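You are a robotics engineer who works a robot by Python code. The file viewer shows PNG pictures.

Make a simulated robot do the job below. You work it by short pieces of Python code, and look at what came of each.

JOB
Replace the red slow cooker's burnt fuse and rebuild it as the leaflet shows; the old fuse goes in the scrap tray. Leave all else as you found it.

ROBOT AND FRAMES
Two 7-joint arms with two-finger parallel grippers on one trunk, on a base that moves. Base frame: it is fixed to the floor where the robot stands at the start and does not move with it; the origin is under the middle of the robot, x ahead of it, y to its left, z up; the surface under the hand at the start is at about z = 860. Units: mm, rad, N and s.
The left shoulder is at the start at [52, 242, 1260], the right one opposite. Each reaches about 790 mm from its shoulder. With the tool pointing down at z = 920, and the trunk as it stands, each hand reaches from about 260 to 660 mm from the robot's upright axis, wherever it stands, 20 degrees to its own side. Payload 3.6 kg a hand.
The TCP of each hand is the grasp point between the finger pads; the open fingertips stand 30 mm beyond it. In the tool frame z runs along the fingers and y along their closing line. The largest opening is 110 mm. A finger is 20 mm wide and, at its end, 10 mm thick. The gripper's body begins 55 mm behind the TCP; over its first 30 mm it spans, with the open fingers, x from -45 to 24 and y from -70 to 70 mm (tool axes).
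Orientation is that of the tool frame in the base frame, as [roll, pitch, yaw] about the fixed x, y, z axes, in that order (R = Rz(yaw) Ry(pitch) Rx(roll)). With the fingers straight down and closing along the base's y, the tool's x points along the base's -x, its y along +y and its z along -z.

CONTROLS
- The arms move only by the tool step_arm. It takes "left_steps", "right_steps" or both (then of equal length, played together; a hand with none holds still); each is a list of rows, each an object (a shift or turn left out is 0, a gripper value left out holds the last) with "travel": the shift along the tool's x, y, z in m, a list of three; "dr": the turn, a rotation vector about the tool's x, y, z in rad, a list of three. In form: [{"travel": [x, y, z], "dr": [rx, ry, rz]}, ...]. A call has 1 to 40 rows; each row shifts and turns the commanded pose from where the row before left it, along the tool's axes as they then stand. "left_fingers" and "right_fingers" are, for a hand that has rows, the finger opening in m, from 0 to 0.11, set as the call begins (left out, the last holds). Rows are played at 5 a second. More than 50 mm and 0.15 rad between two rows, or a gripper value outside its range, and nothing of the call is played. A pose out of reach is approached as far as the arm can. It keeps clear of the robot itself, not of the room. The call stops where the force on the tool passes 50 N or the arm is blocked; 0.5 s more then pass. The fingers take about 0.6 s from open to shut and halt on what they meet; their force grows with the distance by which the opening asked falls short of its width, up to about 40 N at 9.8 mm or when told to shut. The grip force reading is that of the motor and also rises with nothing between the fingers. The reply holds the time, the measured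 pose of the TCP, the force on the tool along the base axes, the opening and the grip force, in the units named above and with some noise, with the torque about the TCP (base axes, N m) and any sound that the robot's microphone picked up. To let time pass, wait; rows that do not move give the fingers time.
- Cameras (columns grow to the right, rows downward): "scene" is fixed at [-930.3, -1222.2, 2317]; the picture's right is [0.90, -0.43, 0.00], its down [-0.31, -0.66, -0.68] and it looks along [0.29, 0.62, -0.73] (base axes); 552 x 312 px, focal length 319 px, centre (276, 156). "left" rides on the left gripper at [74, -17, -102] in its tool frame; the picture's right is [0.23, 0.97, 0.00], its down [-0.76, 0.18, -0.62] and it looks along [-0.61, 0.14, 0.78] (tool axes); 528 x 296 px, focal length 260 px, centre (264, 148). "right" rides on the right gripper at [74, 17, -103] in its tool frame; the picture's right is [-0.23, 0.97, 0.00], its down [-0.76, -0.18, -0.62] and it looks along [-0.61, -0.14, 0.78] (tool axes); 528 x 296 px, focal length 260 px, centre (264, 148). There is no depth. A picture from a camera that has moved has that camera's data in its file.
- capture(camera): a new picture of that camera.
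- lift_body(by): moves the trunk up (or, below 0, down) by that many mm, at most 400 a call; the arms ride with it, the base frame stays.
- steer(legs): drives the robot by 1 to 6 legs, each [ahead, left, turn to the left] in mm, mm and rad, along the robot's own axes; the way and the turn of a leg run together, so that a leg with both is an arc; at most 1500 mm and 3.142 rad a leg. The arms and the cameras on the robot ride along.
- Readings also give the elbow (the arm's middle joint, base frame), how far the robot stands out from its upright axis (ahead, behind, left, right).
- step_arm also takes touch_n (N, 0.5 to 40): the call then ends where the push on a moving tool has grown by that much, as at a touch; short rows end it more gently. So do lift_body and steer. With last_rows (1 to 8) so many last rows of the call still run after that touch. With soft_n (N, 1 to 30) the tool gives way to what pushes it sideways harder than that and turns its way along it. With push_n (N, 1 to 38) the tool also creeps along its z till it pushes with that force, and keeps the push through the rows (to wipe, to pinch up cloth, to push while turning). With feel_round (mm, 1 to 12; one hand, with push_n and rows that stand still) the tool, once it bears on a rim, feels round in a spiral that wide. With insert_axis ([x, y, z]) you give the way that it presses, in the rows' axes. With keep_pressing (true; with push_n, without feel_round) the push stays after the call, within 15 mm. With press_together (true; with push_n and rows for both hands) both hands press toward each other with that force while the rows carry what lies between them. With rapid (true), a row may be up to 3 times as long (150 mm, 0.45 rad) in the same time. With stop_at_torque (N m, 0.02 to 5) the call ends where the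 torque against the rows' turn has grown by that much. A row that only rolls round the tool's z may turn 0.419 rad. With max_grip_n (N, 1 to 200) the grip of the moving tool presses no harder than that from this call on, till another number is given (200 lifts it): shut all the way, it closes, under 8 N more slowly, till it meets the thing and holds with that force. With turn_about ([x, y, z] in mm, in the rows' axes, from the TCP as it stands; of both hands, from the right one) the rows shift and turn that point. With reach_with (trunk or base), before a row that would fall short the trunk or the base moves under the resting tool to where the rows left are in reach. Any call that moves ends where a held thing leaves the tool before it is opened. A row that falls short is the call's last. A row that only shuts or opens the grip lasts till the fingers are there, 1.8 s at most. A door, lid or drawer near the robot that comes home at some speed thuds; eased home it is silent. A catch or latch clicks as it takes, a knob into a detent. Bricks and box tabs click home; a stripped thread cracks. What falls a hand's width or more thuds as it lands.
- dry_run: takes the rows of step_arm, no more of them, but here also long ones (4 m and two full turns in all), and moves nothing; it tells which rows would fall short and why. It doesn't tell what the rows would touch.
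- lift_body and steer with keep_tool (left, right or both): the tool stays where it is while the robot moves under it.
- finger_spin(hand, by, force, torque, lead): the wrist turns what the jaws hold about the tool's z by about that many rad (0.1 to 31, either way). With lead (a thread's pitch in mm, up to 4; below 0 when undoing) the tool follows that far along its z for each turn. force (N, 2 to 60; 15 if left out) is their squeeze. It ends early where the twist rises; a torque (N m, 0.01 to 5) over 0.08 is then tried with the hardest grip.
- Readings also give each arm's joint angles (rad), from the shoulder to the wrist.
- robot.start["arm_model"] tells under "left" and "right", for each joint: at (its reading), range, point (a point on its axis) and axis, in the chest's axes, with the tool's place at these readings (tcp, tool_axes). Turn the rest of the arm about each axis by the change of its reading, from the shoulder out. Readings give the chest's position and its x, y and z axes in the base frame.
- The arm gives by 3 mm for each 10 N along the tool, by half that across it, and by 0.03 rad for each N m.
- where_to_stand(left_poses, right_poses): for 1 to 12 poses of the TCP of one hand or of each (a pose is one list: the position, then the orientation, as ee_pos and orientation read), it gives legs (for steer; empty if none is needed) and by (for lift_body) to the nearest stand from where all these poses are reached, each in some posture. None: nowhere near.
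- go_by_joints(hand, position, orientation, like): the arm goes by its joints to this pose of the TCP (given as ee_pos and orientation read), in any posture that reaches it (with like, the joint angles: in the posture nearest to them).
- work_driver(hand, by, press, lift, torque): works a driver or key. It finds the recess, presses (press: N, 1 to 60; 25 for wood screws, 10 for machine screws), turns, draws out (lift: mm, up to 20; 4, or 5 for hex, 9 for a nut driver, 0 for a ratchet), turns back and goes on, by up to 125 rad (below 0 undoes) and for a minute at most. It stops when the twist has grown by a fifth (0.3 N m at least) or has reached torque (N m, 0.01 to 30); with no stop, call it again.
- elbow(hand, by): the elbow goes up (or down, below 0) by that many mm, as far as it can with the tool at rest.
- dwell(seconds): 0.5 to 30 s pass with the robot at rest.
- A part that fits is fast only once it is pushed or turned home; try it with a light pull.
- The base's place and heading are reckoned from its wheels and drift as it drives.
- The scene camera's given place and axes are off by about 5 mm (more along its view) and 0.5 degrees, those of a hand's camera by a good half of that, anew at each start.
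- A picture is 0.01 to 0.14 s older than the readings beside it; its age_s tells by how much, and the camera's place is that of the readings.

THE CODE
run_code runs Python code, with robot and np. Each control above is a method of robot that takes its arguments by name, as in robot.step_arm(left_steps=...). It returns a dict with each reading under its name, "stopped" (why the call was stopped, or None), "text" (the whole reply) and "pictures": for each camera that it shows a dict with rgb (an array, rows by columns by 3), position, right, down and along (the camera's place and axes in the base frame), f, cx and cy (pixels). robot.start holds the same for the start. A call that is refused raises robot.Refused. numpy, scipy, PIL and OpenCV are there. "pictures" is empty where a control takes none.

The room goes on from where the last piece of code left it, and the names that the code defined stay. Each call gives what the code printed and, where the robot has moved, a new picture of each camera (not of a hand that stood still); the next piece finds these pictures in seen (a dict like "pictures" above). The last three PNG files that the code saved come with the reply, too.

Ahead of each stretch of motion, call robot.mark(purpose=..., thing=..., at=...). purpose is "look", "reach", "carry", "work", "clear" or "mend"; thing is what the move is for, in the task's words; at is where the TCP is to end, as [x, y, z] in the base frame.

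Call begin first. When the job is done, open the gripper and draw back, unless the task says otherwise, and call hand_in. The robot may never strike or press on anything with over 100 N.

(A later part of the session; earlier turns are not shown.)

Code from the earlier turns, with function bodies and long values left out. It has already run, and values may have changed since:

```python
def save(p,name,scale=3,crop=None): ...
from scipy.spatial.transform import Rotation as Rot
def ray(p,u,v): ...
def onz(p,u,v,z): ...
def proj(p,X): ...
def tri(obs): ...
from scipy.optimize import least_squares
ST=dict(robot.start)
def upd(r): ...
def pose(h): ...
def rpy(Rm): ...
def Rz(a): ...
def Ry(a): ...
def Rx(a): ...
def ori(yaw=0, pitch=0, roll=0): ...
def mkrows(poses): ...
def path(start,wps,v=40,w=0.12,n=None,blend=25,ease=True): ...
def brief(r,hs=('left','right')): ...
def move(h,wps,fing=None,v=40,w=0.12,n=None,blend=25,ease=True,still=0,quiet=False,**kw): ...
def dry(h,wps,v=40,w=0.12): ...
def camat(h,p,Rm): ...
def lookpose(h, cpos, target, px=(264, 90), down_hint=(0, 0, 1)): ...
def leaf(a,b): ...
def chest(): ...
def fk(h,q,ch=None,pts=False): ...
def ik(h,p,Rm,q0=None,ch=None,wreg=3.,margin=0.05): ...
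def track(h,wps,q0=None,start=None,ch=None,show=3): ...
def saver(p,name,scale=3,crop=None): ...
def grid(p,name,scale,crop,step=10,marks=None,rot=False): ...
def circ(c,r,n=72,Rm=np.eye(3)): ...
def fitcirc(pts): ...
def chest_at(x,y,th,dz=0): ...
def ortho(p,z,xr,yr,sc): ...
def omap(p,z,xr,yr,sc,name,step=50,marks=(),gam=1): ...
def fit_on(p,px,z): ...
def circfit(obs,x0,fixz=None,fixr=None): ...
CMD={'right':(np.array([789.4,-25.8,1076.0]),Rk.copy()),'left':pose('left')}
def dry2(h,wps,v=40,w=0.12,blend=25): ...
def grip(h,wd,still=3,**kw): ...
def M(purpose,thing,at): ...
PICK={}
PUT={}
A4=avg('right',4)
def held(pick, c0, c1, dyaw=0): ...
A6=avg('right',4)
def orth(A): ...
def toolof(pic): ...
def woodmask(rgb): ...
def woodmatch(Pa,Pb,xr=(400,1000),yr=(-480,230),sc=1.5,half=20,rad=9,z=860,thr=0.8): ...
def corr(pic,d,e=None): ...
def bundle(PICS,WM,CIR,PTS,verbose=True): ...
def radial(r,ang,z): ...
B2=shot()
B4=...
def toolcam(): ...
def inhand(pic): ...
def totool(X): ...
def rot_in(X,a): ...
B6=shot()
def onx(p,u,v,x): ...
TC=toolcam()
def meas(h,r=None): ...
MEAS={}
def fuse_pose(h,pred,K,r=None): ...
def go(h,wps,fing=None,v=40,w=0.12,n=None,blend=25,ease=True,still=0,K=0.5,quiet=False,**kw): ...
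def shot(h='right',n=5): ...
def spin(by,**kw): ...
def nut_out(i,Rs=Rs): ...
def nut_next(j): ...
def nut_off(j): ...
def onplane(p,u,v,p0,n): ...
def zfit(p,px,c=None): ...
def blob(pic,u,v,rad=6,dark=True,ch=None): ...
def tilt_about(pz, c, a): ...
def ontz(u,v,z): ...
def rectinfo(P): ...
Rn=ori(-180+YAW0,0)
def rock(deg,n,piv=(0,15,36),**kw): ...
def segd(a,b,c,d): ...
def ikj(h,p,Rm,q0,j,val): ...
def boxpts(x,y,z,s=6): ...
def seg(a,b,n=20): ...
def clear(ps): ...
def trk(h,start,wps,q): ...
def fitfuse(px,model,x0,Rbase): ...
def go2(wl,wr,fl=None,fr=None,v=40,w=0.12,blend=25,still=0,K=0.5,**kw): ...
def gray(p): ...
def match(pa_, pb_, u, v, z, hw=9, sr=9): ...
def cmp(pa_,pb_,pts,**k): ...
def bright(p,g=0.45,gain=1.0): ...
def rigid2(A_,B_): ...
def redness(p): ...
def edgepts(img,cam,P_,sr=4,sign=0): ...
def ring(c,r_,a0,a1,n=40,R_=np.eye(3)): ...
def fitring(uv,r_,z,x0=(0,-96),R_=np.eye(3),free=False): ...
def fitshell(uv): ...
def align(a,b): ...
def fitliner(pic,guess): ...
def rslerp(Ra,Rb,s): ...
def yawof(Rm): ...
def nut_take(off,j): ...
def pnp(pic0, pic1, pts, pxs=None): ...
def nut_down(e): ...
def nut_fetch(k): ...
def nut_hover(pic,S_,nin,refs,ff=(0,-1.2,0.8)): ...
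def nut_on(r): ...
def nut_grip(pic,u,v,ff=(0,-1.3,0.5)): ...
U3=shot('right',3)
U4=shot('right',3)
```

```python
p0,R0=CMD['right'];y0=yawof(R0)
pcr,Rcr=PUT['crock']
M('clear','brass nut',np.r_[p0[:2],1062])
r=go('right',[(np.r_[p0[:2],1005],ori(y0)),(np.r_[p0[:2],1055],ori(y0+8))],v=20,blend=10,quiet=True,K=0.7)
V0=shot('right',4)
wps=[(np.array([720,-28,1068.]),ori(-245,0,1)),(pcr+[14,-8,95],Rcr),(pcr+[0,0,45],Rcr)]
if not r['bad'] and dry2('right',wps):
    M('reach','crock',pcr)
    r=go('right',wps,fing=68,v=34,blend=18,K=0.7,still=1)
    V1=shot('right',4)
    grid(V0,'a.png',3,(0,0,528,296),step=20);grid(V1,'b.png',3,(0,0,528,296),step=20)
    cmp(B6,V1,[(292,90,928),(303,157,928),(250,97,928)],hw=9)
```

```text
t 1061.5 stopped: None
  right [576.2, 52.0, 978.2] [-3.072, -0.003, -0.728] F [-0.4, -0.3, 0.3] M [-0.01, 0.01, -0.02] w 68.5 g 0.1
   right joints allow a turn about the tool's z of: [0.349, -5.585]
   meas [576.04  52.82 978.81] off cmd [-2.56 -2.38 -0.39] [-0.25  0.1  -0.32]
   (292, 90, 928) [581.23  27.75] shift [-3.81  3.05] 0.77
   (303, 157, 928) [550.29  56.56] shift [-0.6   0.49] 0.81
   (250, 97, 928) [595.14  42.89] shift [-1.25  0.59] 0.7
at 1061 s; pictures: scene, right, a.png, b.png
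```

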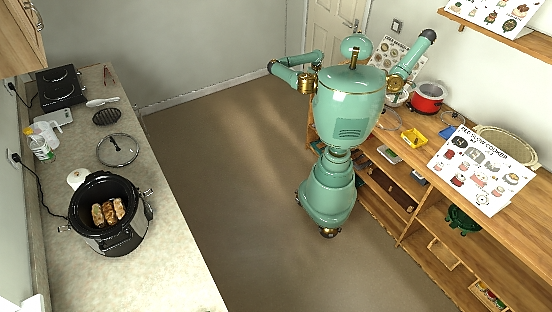

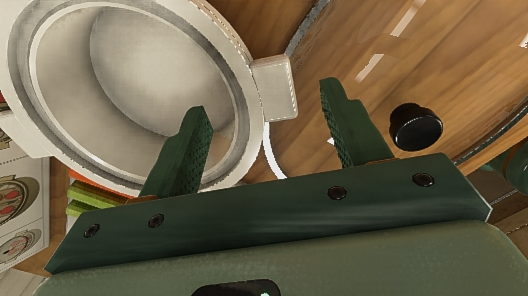

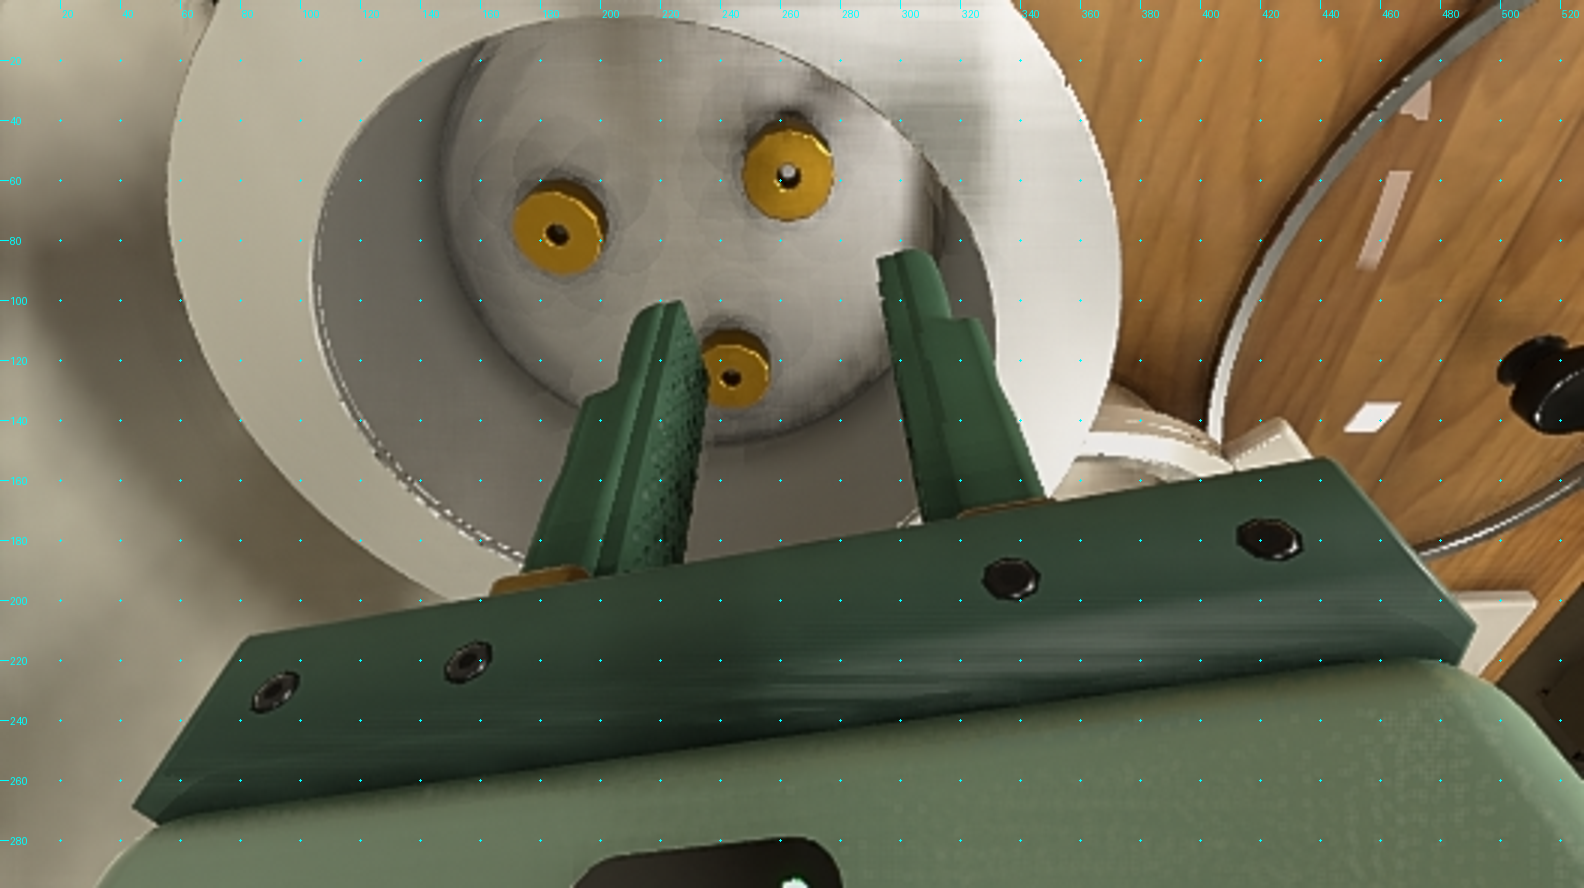

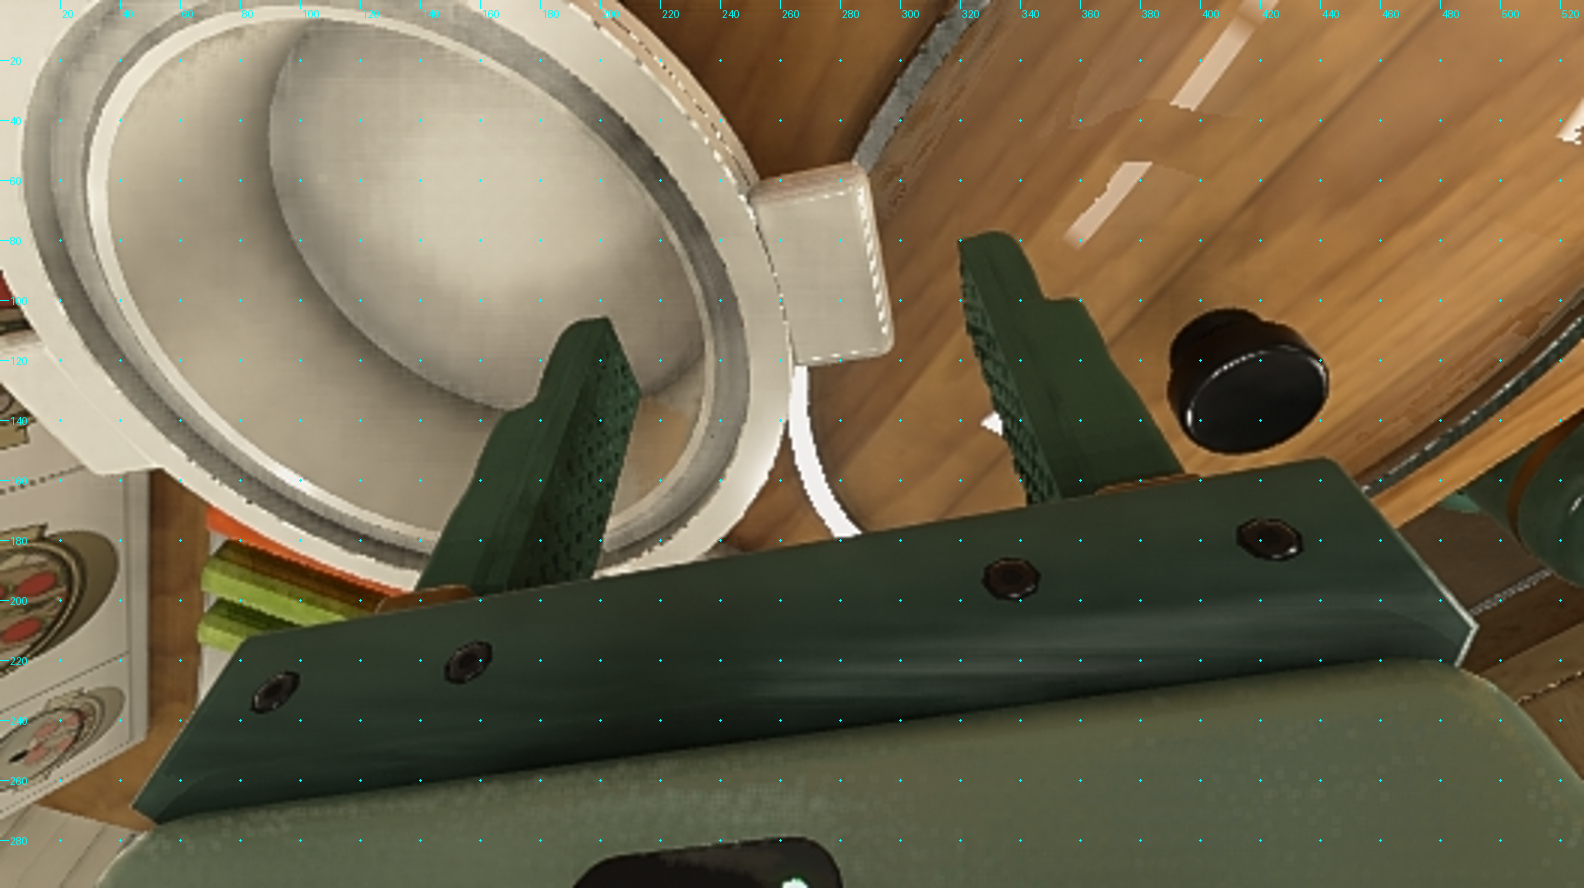

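```python
print(ST['right_elbow'],ST['right_joint angles'])
CMD['right']=MEAS['right']
tg=pcr+[0.0,0.6,0]
r=go('right',[(tg+[0,0,25],Rcr),(tg,Rcr)],v=8,blend=5,touch_n=4,still=1)
if not r['bad']:
    r=grip('right',0,still=5,max_grip_n=200)
    V2=shot('right',4);grid(V2,'b.png',3,(0,0,528,296),step=20)
```

```text
[550.6, -41.7, 1446.4] [-0.524, 2.525, -0.354, 2.25, -1.588, 0.258, 2.651]
t 1064.0 stopped: None
  right [580.8, 54.6, 934.8] [-3.064, -0.001, -0.736] F [-0.1, 0.0, -0.6] M [0.01, 0.02, 0.02] w 68.5 g 0.0
   right joints allow a turn about the tool's z of: [1.396, -6.283]
   meas [581.18  54.88 934.58] off cmd [ 2.58 -0.92  0.38] [ 0.14 -0.01  0.15]
t 1065.4 stopped: None
  right [580.1, 55.4, 935.3] [-3.066, -0.003, -0.734] F [-1.7, -0.6, -0.4] M [0.01, 0.02, 0.0] w 44.6 g 40.1
   right joints allow a turn about the tool's z of: [1.396, -6.283]
   meas [579.79  55.52 934.97] off cmd [-0.11  0.18  0.58] [ 0.02  0.1  -0.01]
at 1065 s; pictures: scene, right, b.png
```

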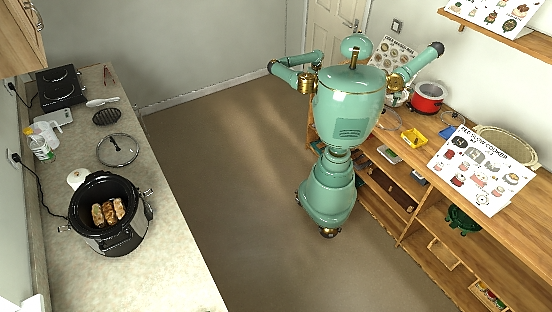

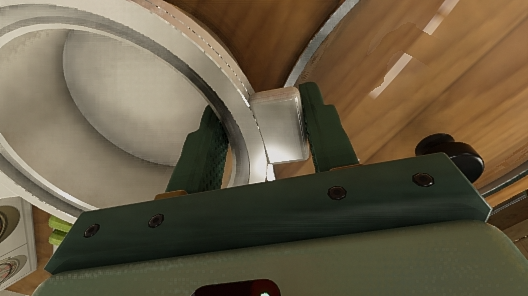

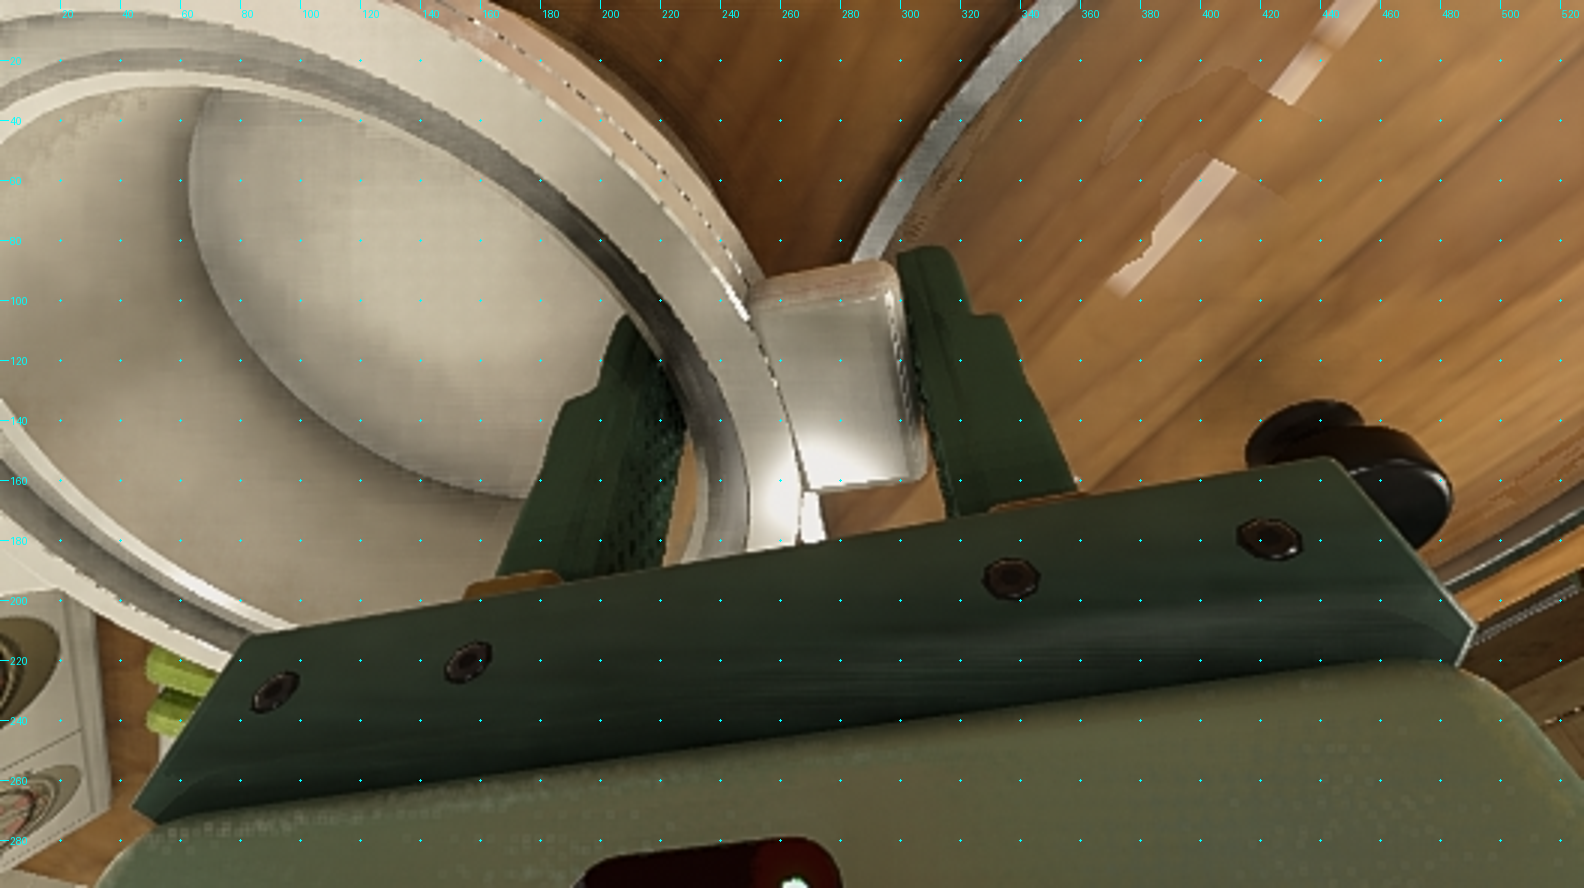

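```python
p0,R0=CMD['right']
M('carry','crock into the liner',[777.3,-116.5,1027])
r=go('right',[(p0+[0,0,22],R0)],v=6,still=2)
V3=shot('right',4);grid(V3,'b.png',3,(0,0,528,296),step=20)
print(ST['right_elbow'],ST['right_joint angles'])
```

```text
t 1067.7 stopped: None
  right [578.8, 55.2, 957.7] [-3.071, 0.004, -0.736] F [-0.1, 0.0, -8.8] M [-0.57, 0.52, -0.01] w 44.5 g 40.3
   right joints allow a turn about the tool's z of: [0.698, -5.934]
   meas [579.7   54.96 957.18] off cmd [-0.19 -0.38  0.79] [-0.2  -0.29  0.04]
[594.9, -103.1, 1395.2] [-0.503, 2.213, -0.227, 2.21, -1.88, 0.599, 2.621]
at 1068 s; pictures: scene, right, b.png
```

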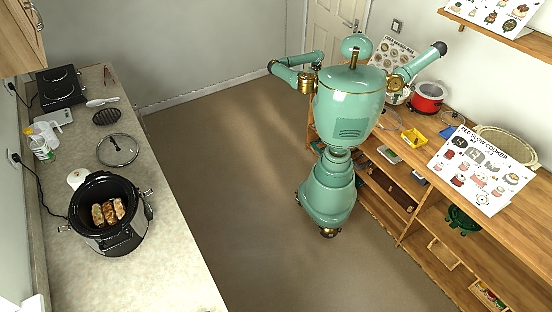

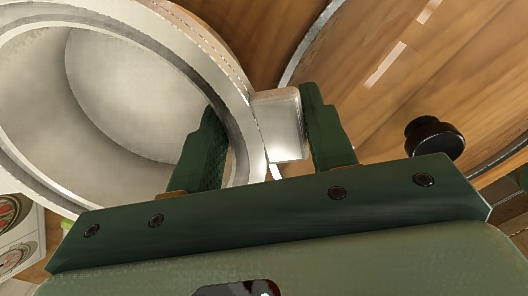

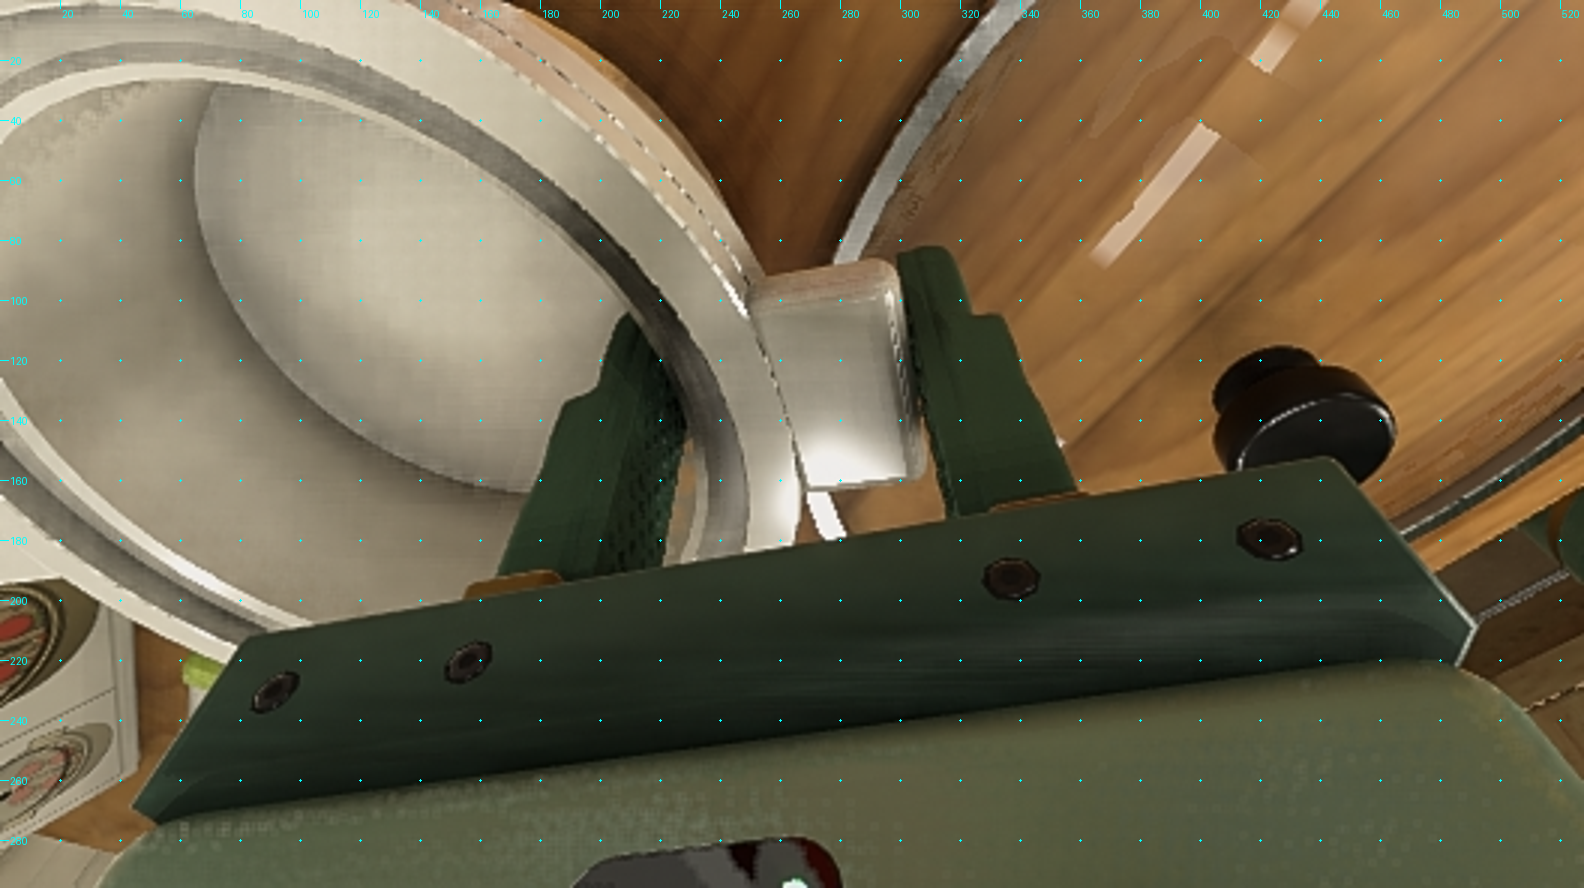

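```python
gV2=gray(V2);gV1=gray(V1)
cen=np.array([640.8,124.2])
# floor edge and inner lip edge, first guesses from clicked points
fl2_=np.array([(66,35),(63,55),(66,80),(78,105),(97,128),(120,146),(145,159),(168,165.5)]);fl1_=np.array([(96,14),(90,35),(91,60),(100,85),(115,107),(135,124),(155,133.5),(222,128)])
lp2_=np.array([(10,45),(30,33.5),(60,28.7),(100,32),(140,46),(175,68),(200,93),(14,147),(45,181),(85,207)]);lp1_=np.array([(60,18),(40,45),(37,80),(50,112),(80,143),(120,169),(205,176),(228,150),(234,115),(222,80),(195,48),(150,17),(110,6)])
def fit2(sets,x0):
    def f(x): return np.concatenate([[np.linalg.norm(onz(p_,u,v,x[2])[:2]-x[:2])-x[3] for u,v in uv] for p_,uv in sets])
    s=least_squares(f,x0,loss='soft_l1',f_scale=.5);return s.x,np.median(np.abs(s.fun))
FL,e1=fit2([(V2,fl2_),(V1,fl1_)],[640,124,866,65]);LP,e2=fit2([(V2,lp2_),(V1,lp1_)],[640,124,925,68]);print(FL,e1,LP,e2)
```

```text
[642.47 134.56 850.55  75.92] 0.7044777066166006 [640.47 123.63 927.91  69.91] 0.7695713377038942
at 1068 s; pictures: none, as the robot has not moved
```

```python
pV,RV=V2['tool']
def mkmodel(uv,z,a0,a1):
    W=np.array([onz(V2,u,v,z) for u,v in uv]);s=least_squares(lambda x:np.linalg.norm(W[:,:2]-x[:2],axis=1)-x[2],[640,124,66]);c=np.r_[s.x[:2],z]
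    ang=np.degrees(np.arctan2(W[:,1]-c[1],W[:,0]-c[0]));print(s.x,np.abs(s.fun).max(),ang.round())
    return c,s.x[2]
cF,rF=mkmodel(fl2_,866,0,0);cL,rL=mkmodel(lp2_,926,0,0)
def edgeset(pic,Q,sh=np.zeros(3)):
    out=[]
    for c,r_,a0,a1,sg in ((cF,rF,35,150,0),(cL,rL,-95,-10,0),(cL,rL,65,120,0)):
        P_=(ring(c,r_,a0,a1,24)-pV)@RV;P_=PIV+(P_-PIV)@Q.T+sh
        uv=edgepts(gray(pic),TC,P_,sr=2.5);uv=uv[(uv[:,0]<200)&(uv[:,1]<212-0.1*uv[:,0]-4)&~((uv[:,0]>160)&(uv[:,1]>100))]
        out.append((c,r_,uv))
    return out
PIV=np.array([0,0,15.])
def fitcrock(pic,x0=(0,0,0)):
    x=np.array(x0,float)
    for it in range(4):
        es=edgeset(pic,Rx(x[0])@Ry(x[1])@Rz(x[2]))
        def f(x):
            Q=Rx(x[0])@Ry(x[1])@Rz(x[2]);n_=Q@RV.T@np.array([0,0,1.]);out=[]
            for c,r_,uv in es:
                ct=PIV+Q@((c-pV)@RV-PIV)
                for u,v in uv:
                    o,d=ray(TC,u,v);X=o+d*((ct-o)@n_)/(d@n_);out.append(np.linalg.norm(X-ct)-r_)
            return np.r_[out,1.0*x[2]]
        s=least_squares(f,x,loss='soft_l1',f_scale=.4);x=s.x
    Q=Rx(x[0])@Ry(x[1])@Rz(x[2]);return x,Q,np.median(np.abs(s.fun)),es
x2,Q2_,e,es=fitcrock(V2);print(x2,e)
x3,Q3_,e,es=fitcrock(V3,(-1,0,0));print(x3,e)
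grid(V3,'a.png',4,(0,0,260,220),step=20,marks=[np.array([onz(V3,u,v,900) for c,r_,uv in es for u,v in uv])])
```

```text
[638.7  120.05  72.13] 0.48504547810618703 [ -6.   7.  24.  41.  60.  79.  98. 115.]
[637.07 126.41  73.14] 2.4060410500854204 [ -30.  -41.  -53.  -67.  -81.  -94. -107.   33.   57.   83.]
[ 0.57 -0.02  0.63] 0.23277147432476397
[-0.19  0.11  1.02] 0.19875071707728154
at 1068 s; pictures: a.png
```

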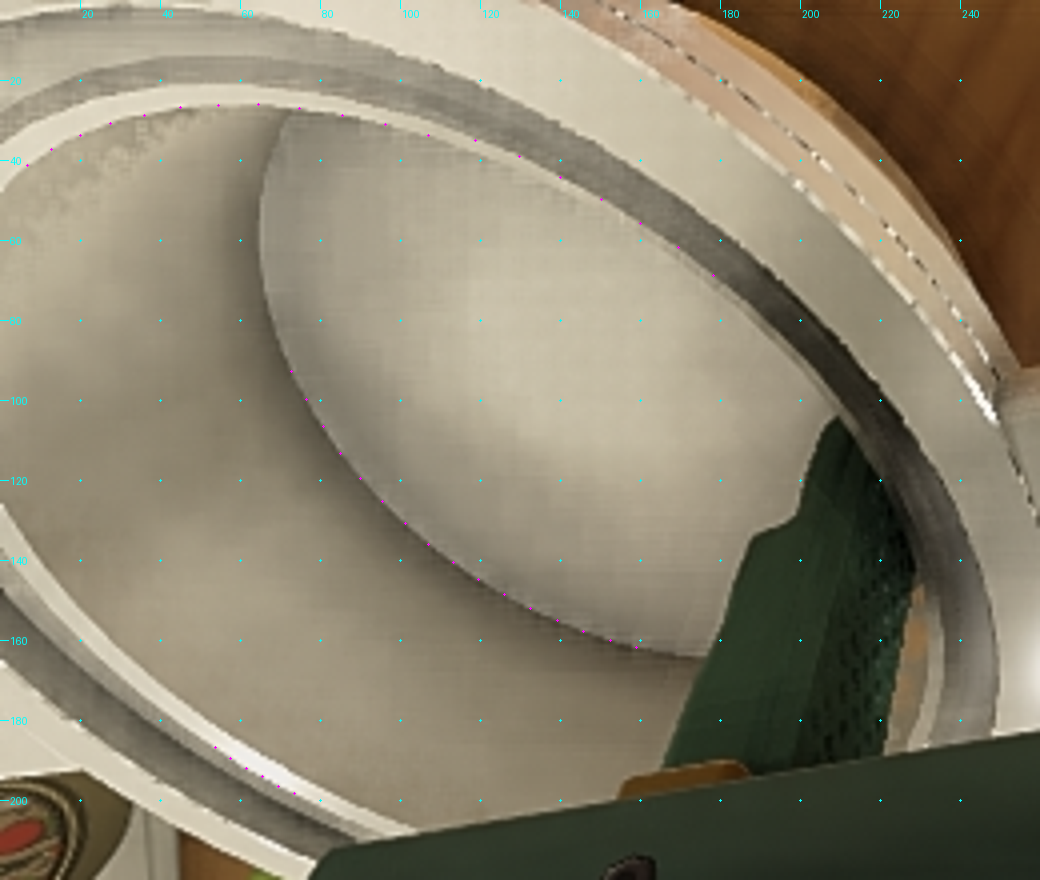

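```python
nn=np.array([onz(V0,*blob(V0,u,v,rad=5),947) for u,v in((185.7,78),(243.5,125.5),(262.5,58.5))]);print('nuts',nn,nn.mean(0))
LC=np.array([795.9,-27.9])
ctop=(np.r_[cen,934]-pV)@RV;print('crock top centre in tool',ctop)
Qc=Rx(-1.0)                         # expected sag in the fingers
def crockpose(Qc,c,z):
    ct=PIV+Qc@(ctop-PIV);n_=Qc@RV.T@np.array([0,0,1.]);Rm=Rz(30.3)@RV;Rm=align(Rm@n_,np.array([0,0,1.]))@Rm
    return np.r_[c,z]-Rm@ct,Rm
hov,Rh2=crockpose(Qc,LC,1096);print(hov,yawof(Rh2),np.degrees(Rot.from_matrix(Rn.T@Rh2).as_rotvec()))
p0,R0=CMD['right'];R0b=Rz(-30.3)@Rh2
wps=[(p0+[-3,-2,60],R0b),(np.r_[p0[:2]+[0,-4],1095],R0b),(np.r_[p0[:2]+[25,-24],1118],Rz(4)@R0b),(np.r_[hov[:2],1118],Rh2),(hov,Rh2)]
if dry2('right',wps,v=22,w=0.06,blend=12):
    r=go('right',wps,v=22,w=0.06,blend=12,K=0.7,still=3)
    V4=shot('right',5);grid(V4,'b.png',3,(0,0,528,296),step=20,marks=[ring(np.r_[LC,1008],106,0,360,90)])
    x4,Q4_,e,es=fitcrock(V4,(-0.4,0,1));print(x4-x2,e)
```

```text
nuts [[835.22 -36.73 947.  ]
 [783.66   9.73 947.  ]
 [768.85 -57.29 947.  ]] [795.91 -28.1  947.  ]
crock top centre in tool [ -0.83 -91.53   7.91]
[ 777.82 -118.24 1096.95] -191.83338320025084 [5.33 0.14 0.03]
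t 1073.3 stopped: None
  right [779.1, -119.1, 1098.5] [-3.042, -0.008, -0.204] F [-0.2, 0.2, -8.6] M [-0.75, 0.15, 0.03] w 44.5 g 39.9
   right joints allow a turn about the tool's z of: [3.491, -3.491]
   meas [ 779.11 -118.09 1097.86] off cmd [1.3  0.15 0.91] [ 0.34  0.29 -0.16]
[-0.97  0.22  0.48] 0.2785765813832697
at 1073 s; pictures: scene, right, b.png
```

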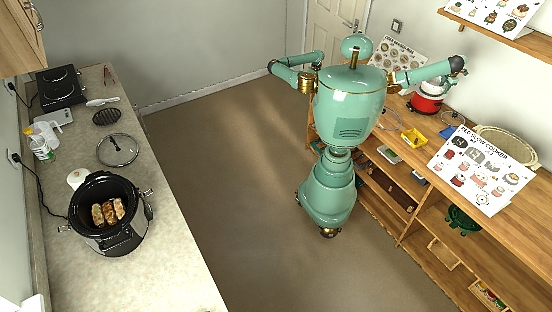

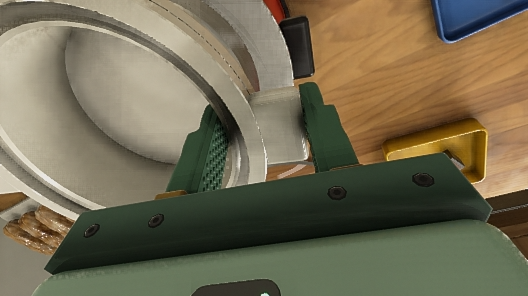

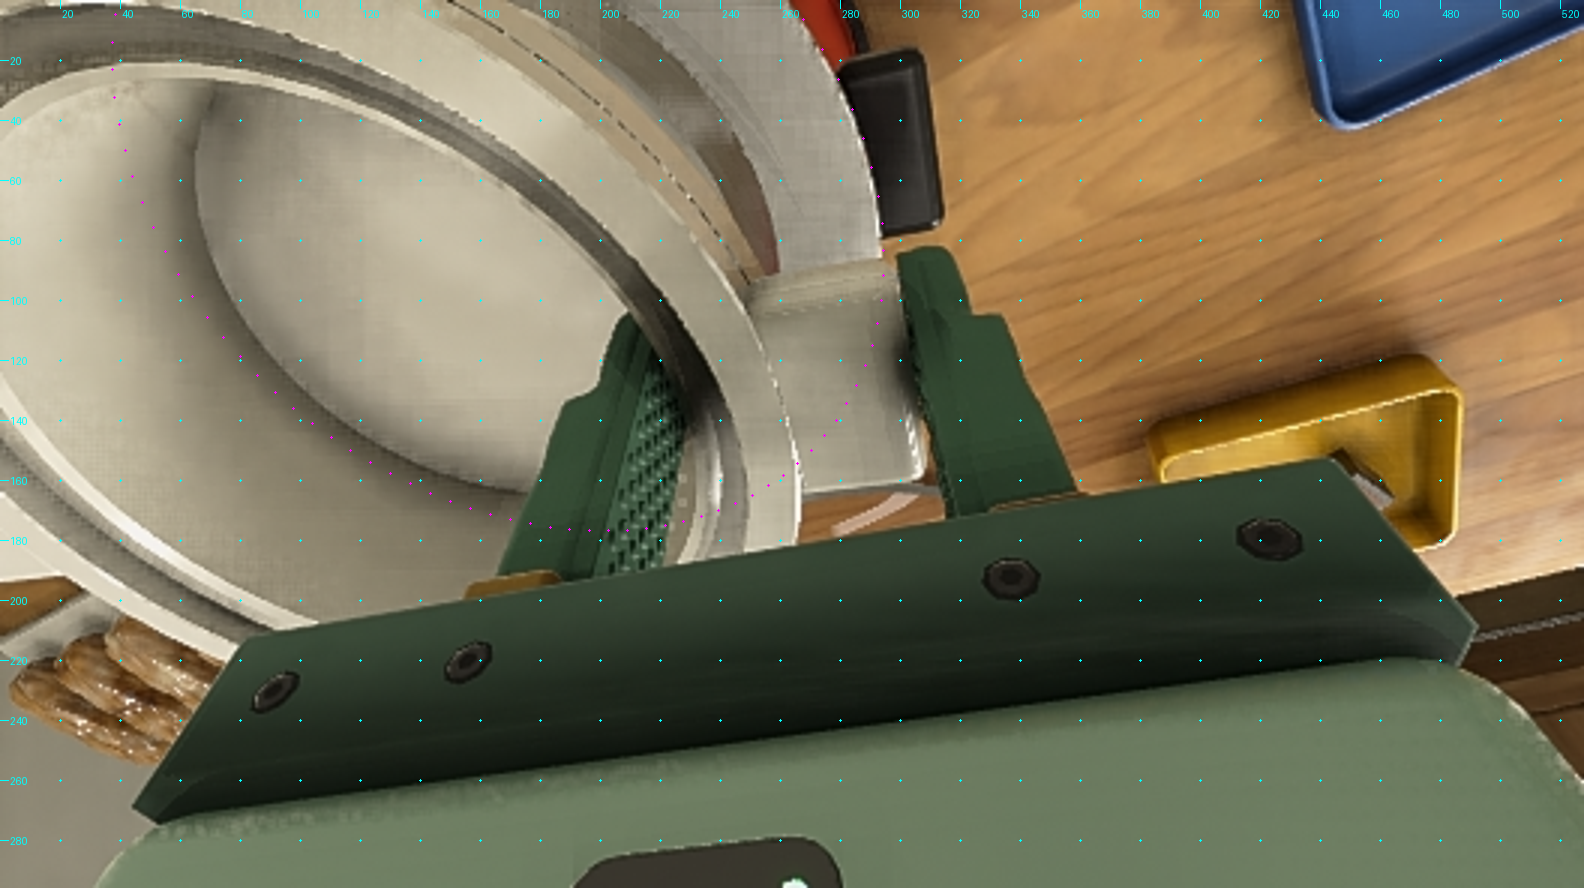

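```python
dx=x4-x2;Qc=Rx(dx[0])@Ry(dx[1])@Rz(0.5*dx[2])
pt,Rt_=V4['tool'];ct=PIV+Qc@(ctop-PIV);n_=Rt_@Qc@RV.T@np.array([0,0,1.]);print('top',pt+Rt_@ct,'bottom',pt+Rt_@ct-74*n_,'axis deg',np.degrees(n_[:2]))
uv=edgepts(gray(V4),V4,ring(np.r_[LC,1008],106,-98,-68,12),sr=3);W=np.array([onz(V4,u,v,1008) for u,v in uv]);print(np.round(np.linalg.norm(W[:,:2]-LC,axis=1),1))
uv=edgepts(gray(V4),V4,ring(np.r_[LC,1008],77.5,-98,-50,14),sr=3);W=np.array([onz(V4,u,v,1008) for u,v in uv]);print(np.round(np.linalg.norm(W[:,:2]-LC,axis=1),1))
CMD['right']=MEAS['right']
a1,R1_=crockpose(Qc,LC,1086);a2,_=crockpose(Qc,LC,1021);print(a1,a2)
r=go('right',[(a1,R1_),(a2,R1_)],v=4.5,w=0.02,blend=0,ease=False,touch_n=7)
V5=shot('right',4);grid(V5,'b.png',3,(0,0,528,296),step=20)
```

```text
top [ 797.34  -27.78 1097.51] bottom [ 798.08  -27.44 1023.52] axis deg [-0.57 -0.27]
[105.3 105.6 105.6 105.7 105.6 105.6 105.4 105.4 105.3]
[77.3 77.6 77.7 77.6 77.5 77.9 77.6 77.2 77.9 78.  78.  78. ]
[ 777.48 -118.16 1086.95] [ 777.48 -118.16 1021.95]
t 1077.4 stopped: stopped in row 17 (right hand): the force on the tool changed by as much as was asked; the commanded pose now lies on the row's line, as far along as the tool got
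  right [777.2, -117.8, 1027.6] [-3.049, 0.004, -0.206] F [0.7, -0.9, -5.9] M [-0.48, -0.01, -0.08] w 44.5 g 39.9
   right joints allow a turn about the tool's z of: [3.84, -3.491] | stopped in row 17 (right hand): the force on the tool changed by as much as was asked; the commanded pose now lies on the row's line, as far along as the tool got
   meas [ 777.13 -117.64 1027.5 ] off cmd [-0.34  0.52  5.55] [ 0.06 -0.18  0.01]
at 1077 s; pictures: scene, right, b.png
```

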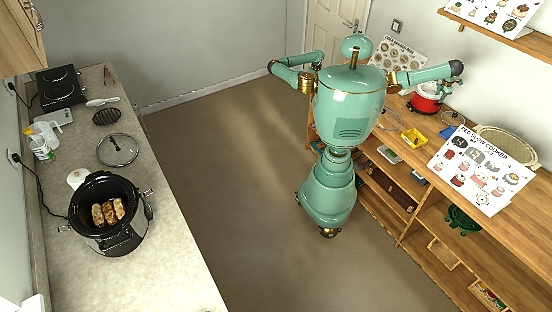

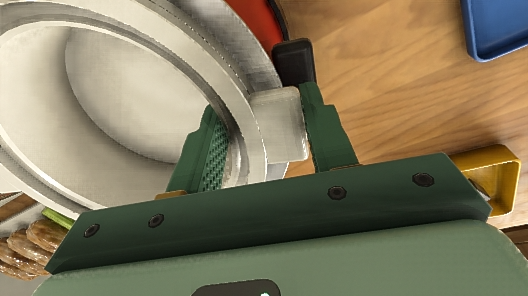

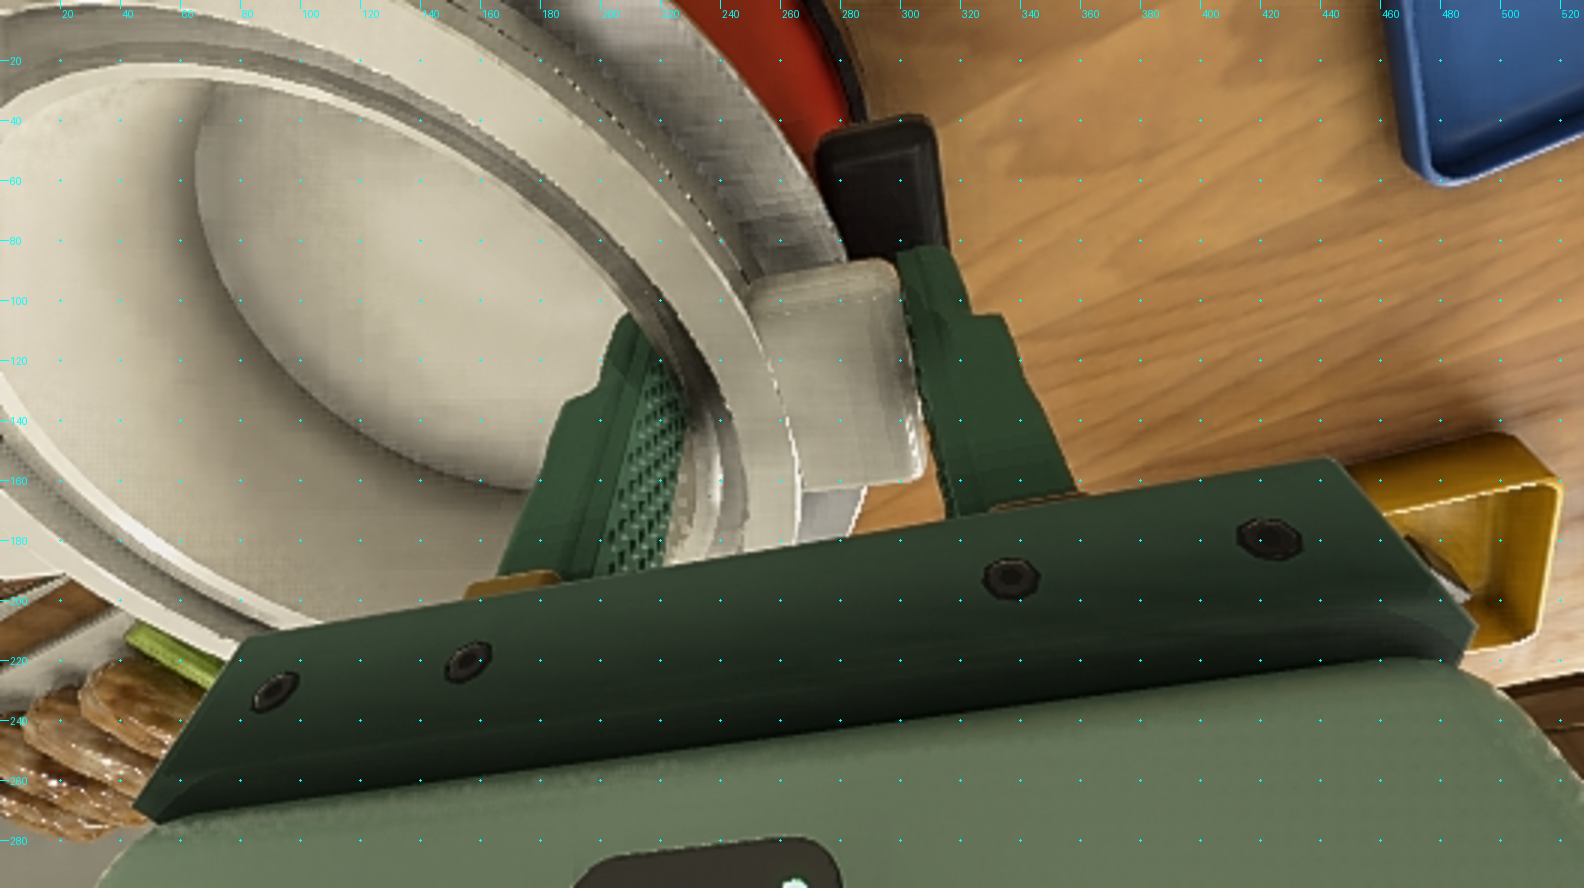

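```python
p0,R0=CMD['right']
r=go('right',[(p0+[0,0,-1.9],R0)],n=2,ease=False,still=1,quiet=True);print(r['right_contact_force'],r['right_moment'],MEAS['right'][0])
p0,R0=CMD['right']
M('clear','crock',p0+[0,0,52])
r=grip('right',66,still=3,quiet=True)
r=go('right',[(p0+[0,0,52],R0)],v=20,quiet=True,K=0.7)
W0=shot('right',5);grid(W0,'a.png',3,(0,0,528,296),step=20)
print(PUT['lid'],PICK['lid'])
for n_ in ('A3','A4','A5','A6'): print(n_,np.round(globals()[n_]['position']),list(globals()[n_].keys()))
grid(A4,'b.png',3,(0,0,528,296),step=20);grid(A6,'c.png',3,(0,0,528,296),step=20)
```

```text
[0.1, 0.3, -3.5] [-0.76, -0.01, 0.03] [ 776.96 -117.8  1027.48]
(array([ 879.7, -215.4,  916.6]), array([[ 0.84,  0.43,  0.34],
       [ 0.39, -0.9 ,  0.16],
       [ 0.38, -0.  , -0.93]])) (array([ 789.4,  -25.8, 1076. ]), array([[ 0.93,  0.  ,  0.37],
       [ 0.  , -1.  ,  0.  ],
       [ 0.37,  0.  , -0.93]]))
A3 [ 819.  -43. 1200.] ['position', 'right', 'down', 'along', 'f', 'cx', 'cy', 'age_s', 'rgb']
A4 [ 820.  -43. 1199.] ['position', 'right', 'down', 'along', 'f', 'cx', 'cy', 'age_s', 'rgb']
A5 [ 915. -219. 1146.] ['position', 'right', 'down', 'along', 'f', 'cx', 'cy', 'age_s', 'rgb']
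A6 [ 915. -218. 1038.] ['position', 'right', 'down', 'along', 'f', 'cx', 'cy', 'age_s', 'rgb']
at 1082 s; pictures: scene, right, a.png, b.png, c.png
```

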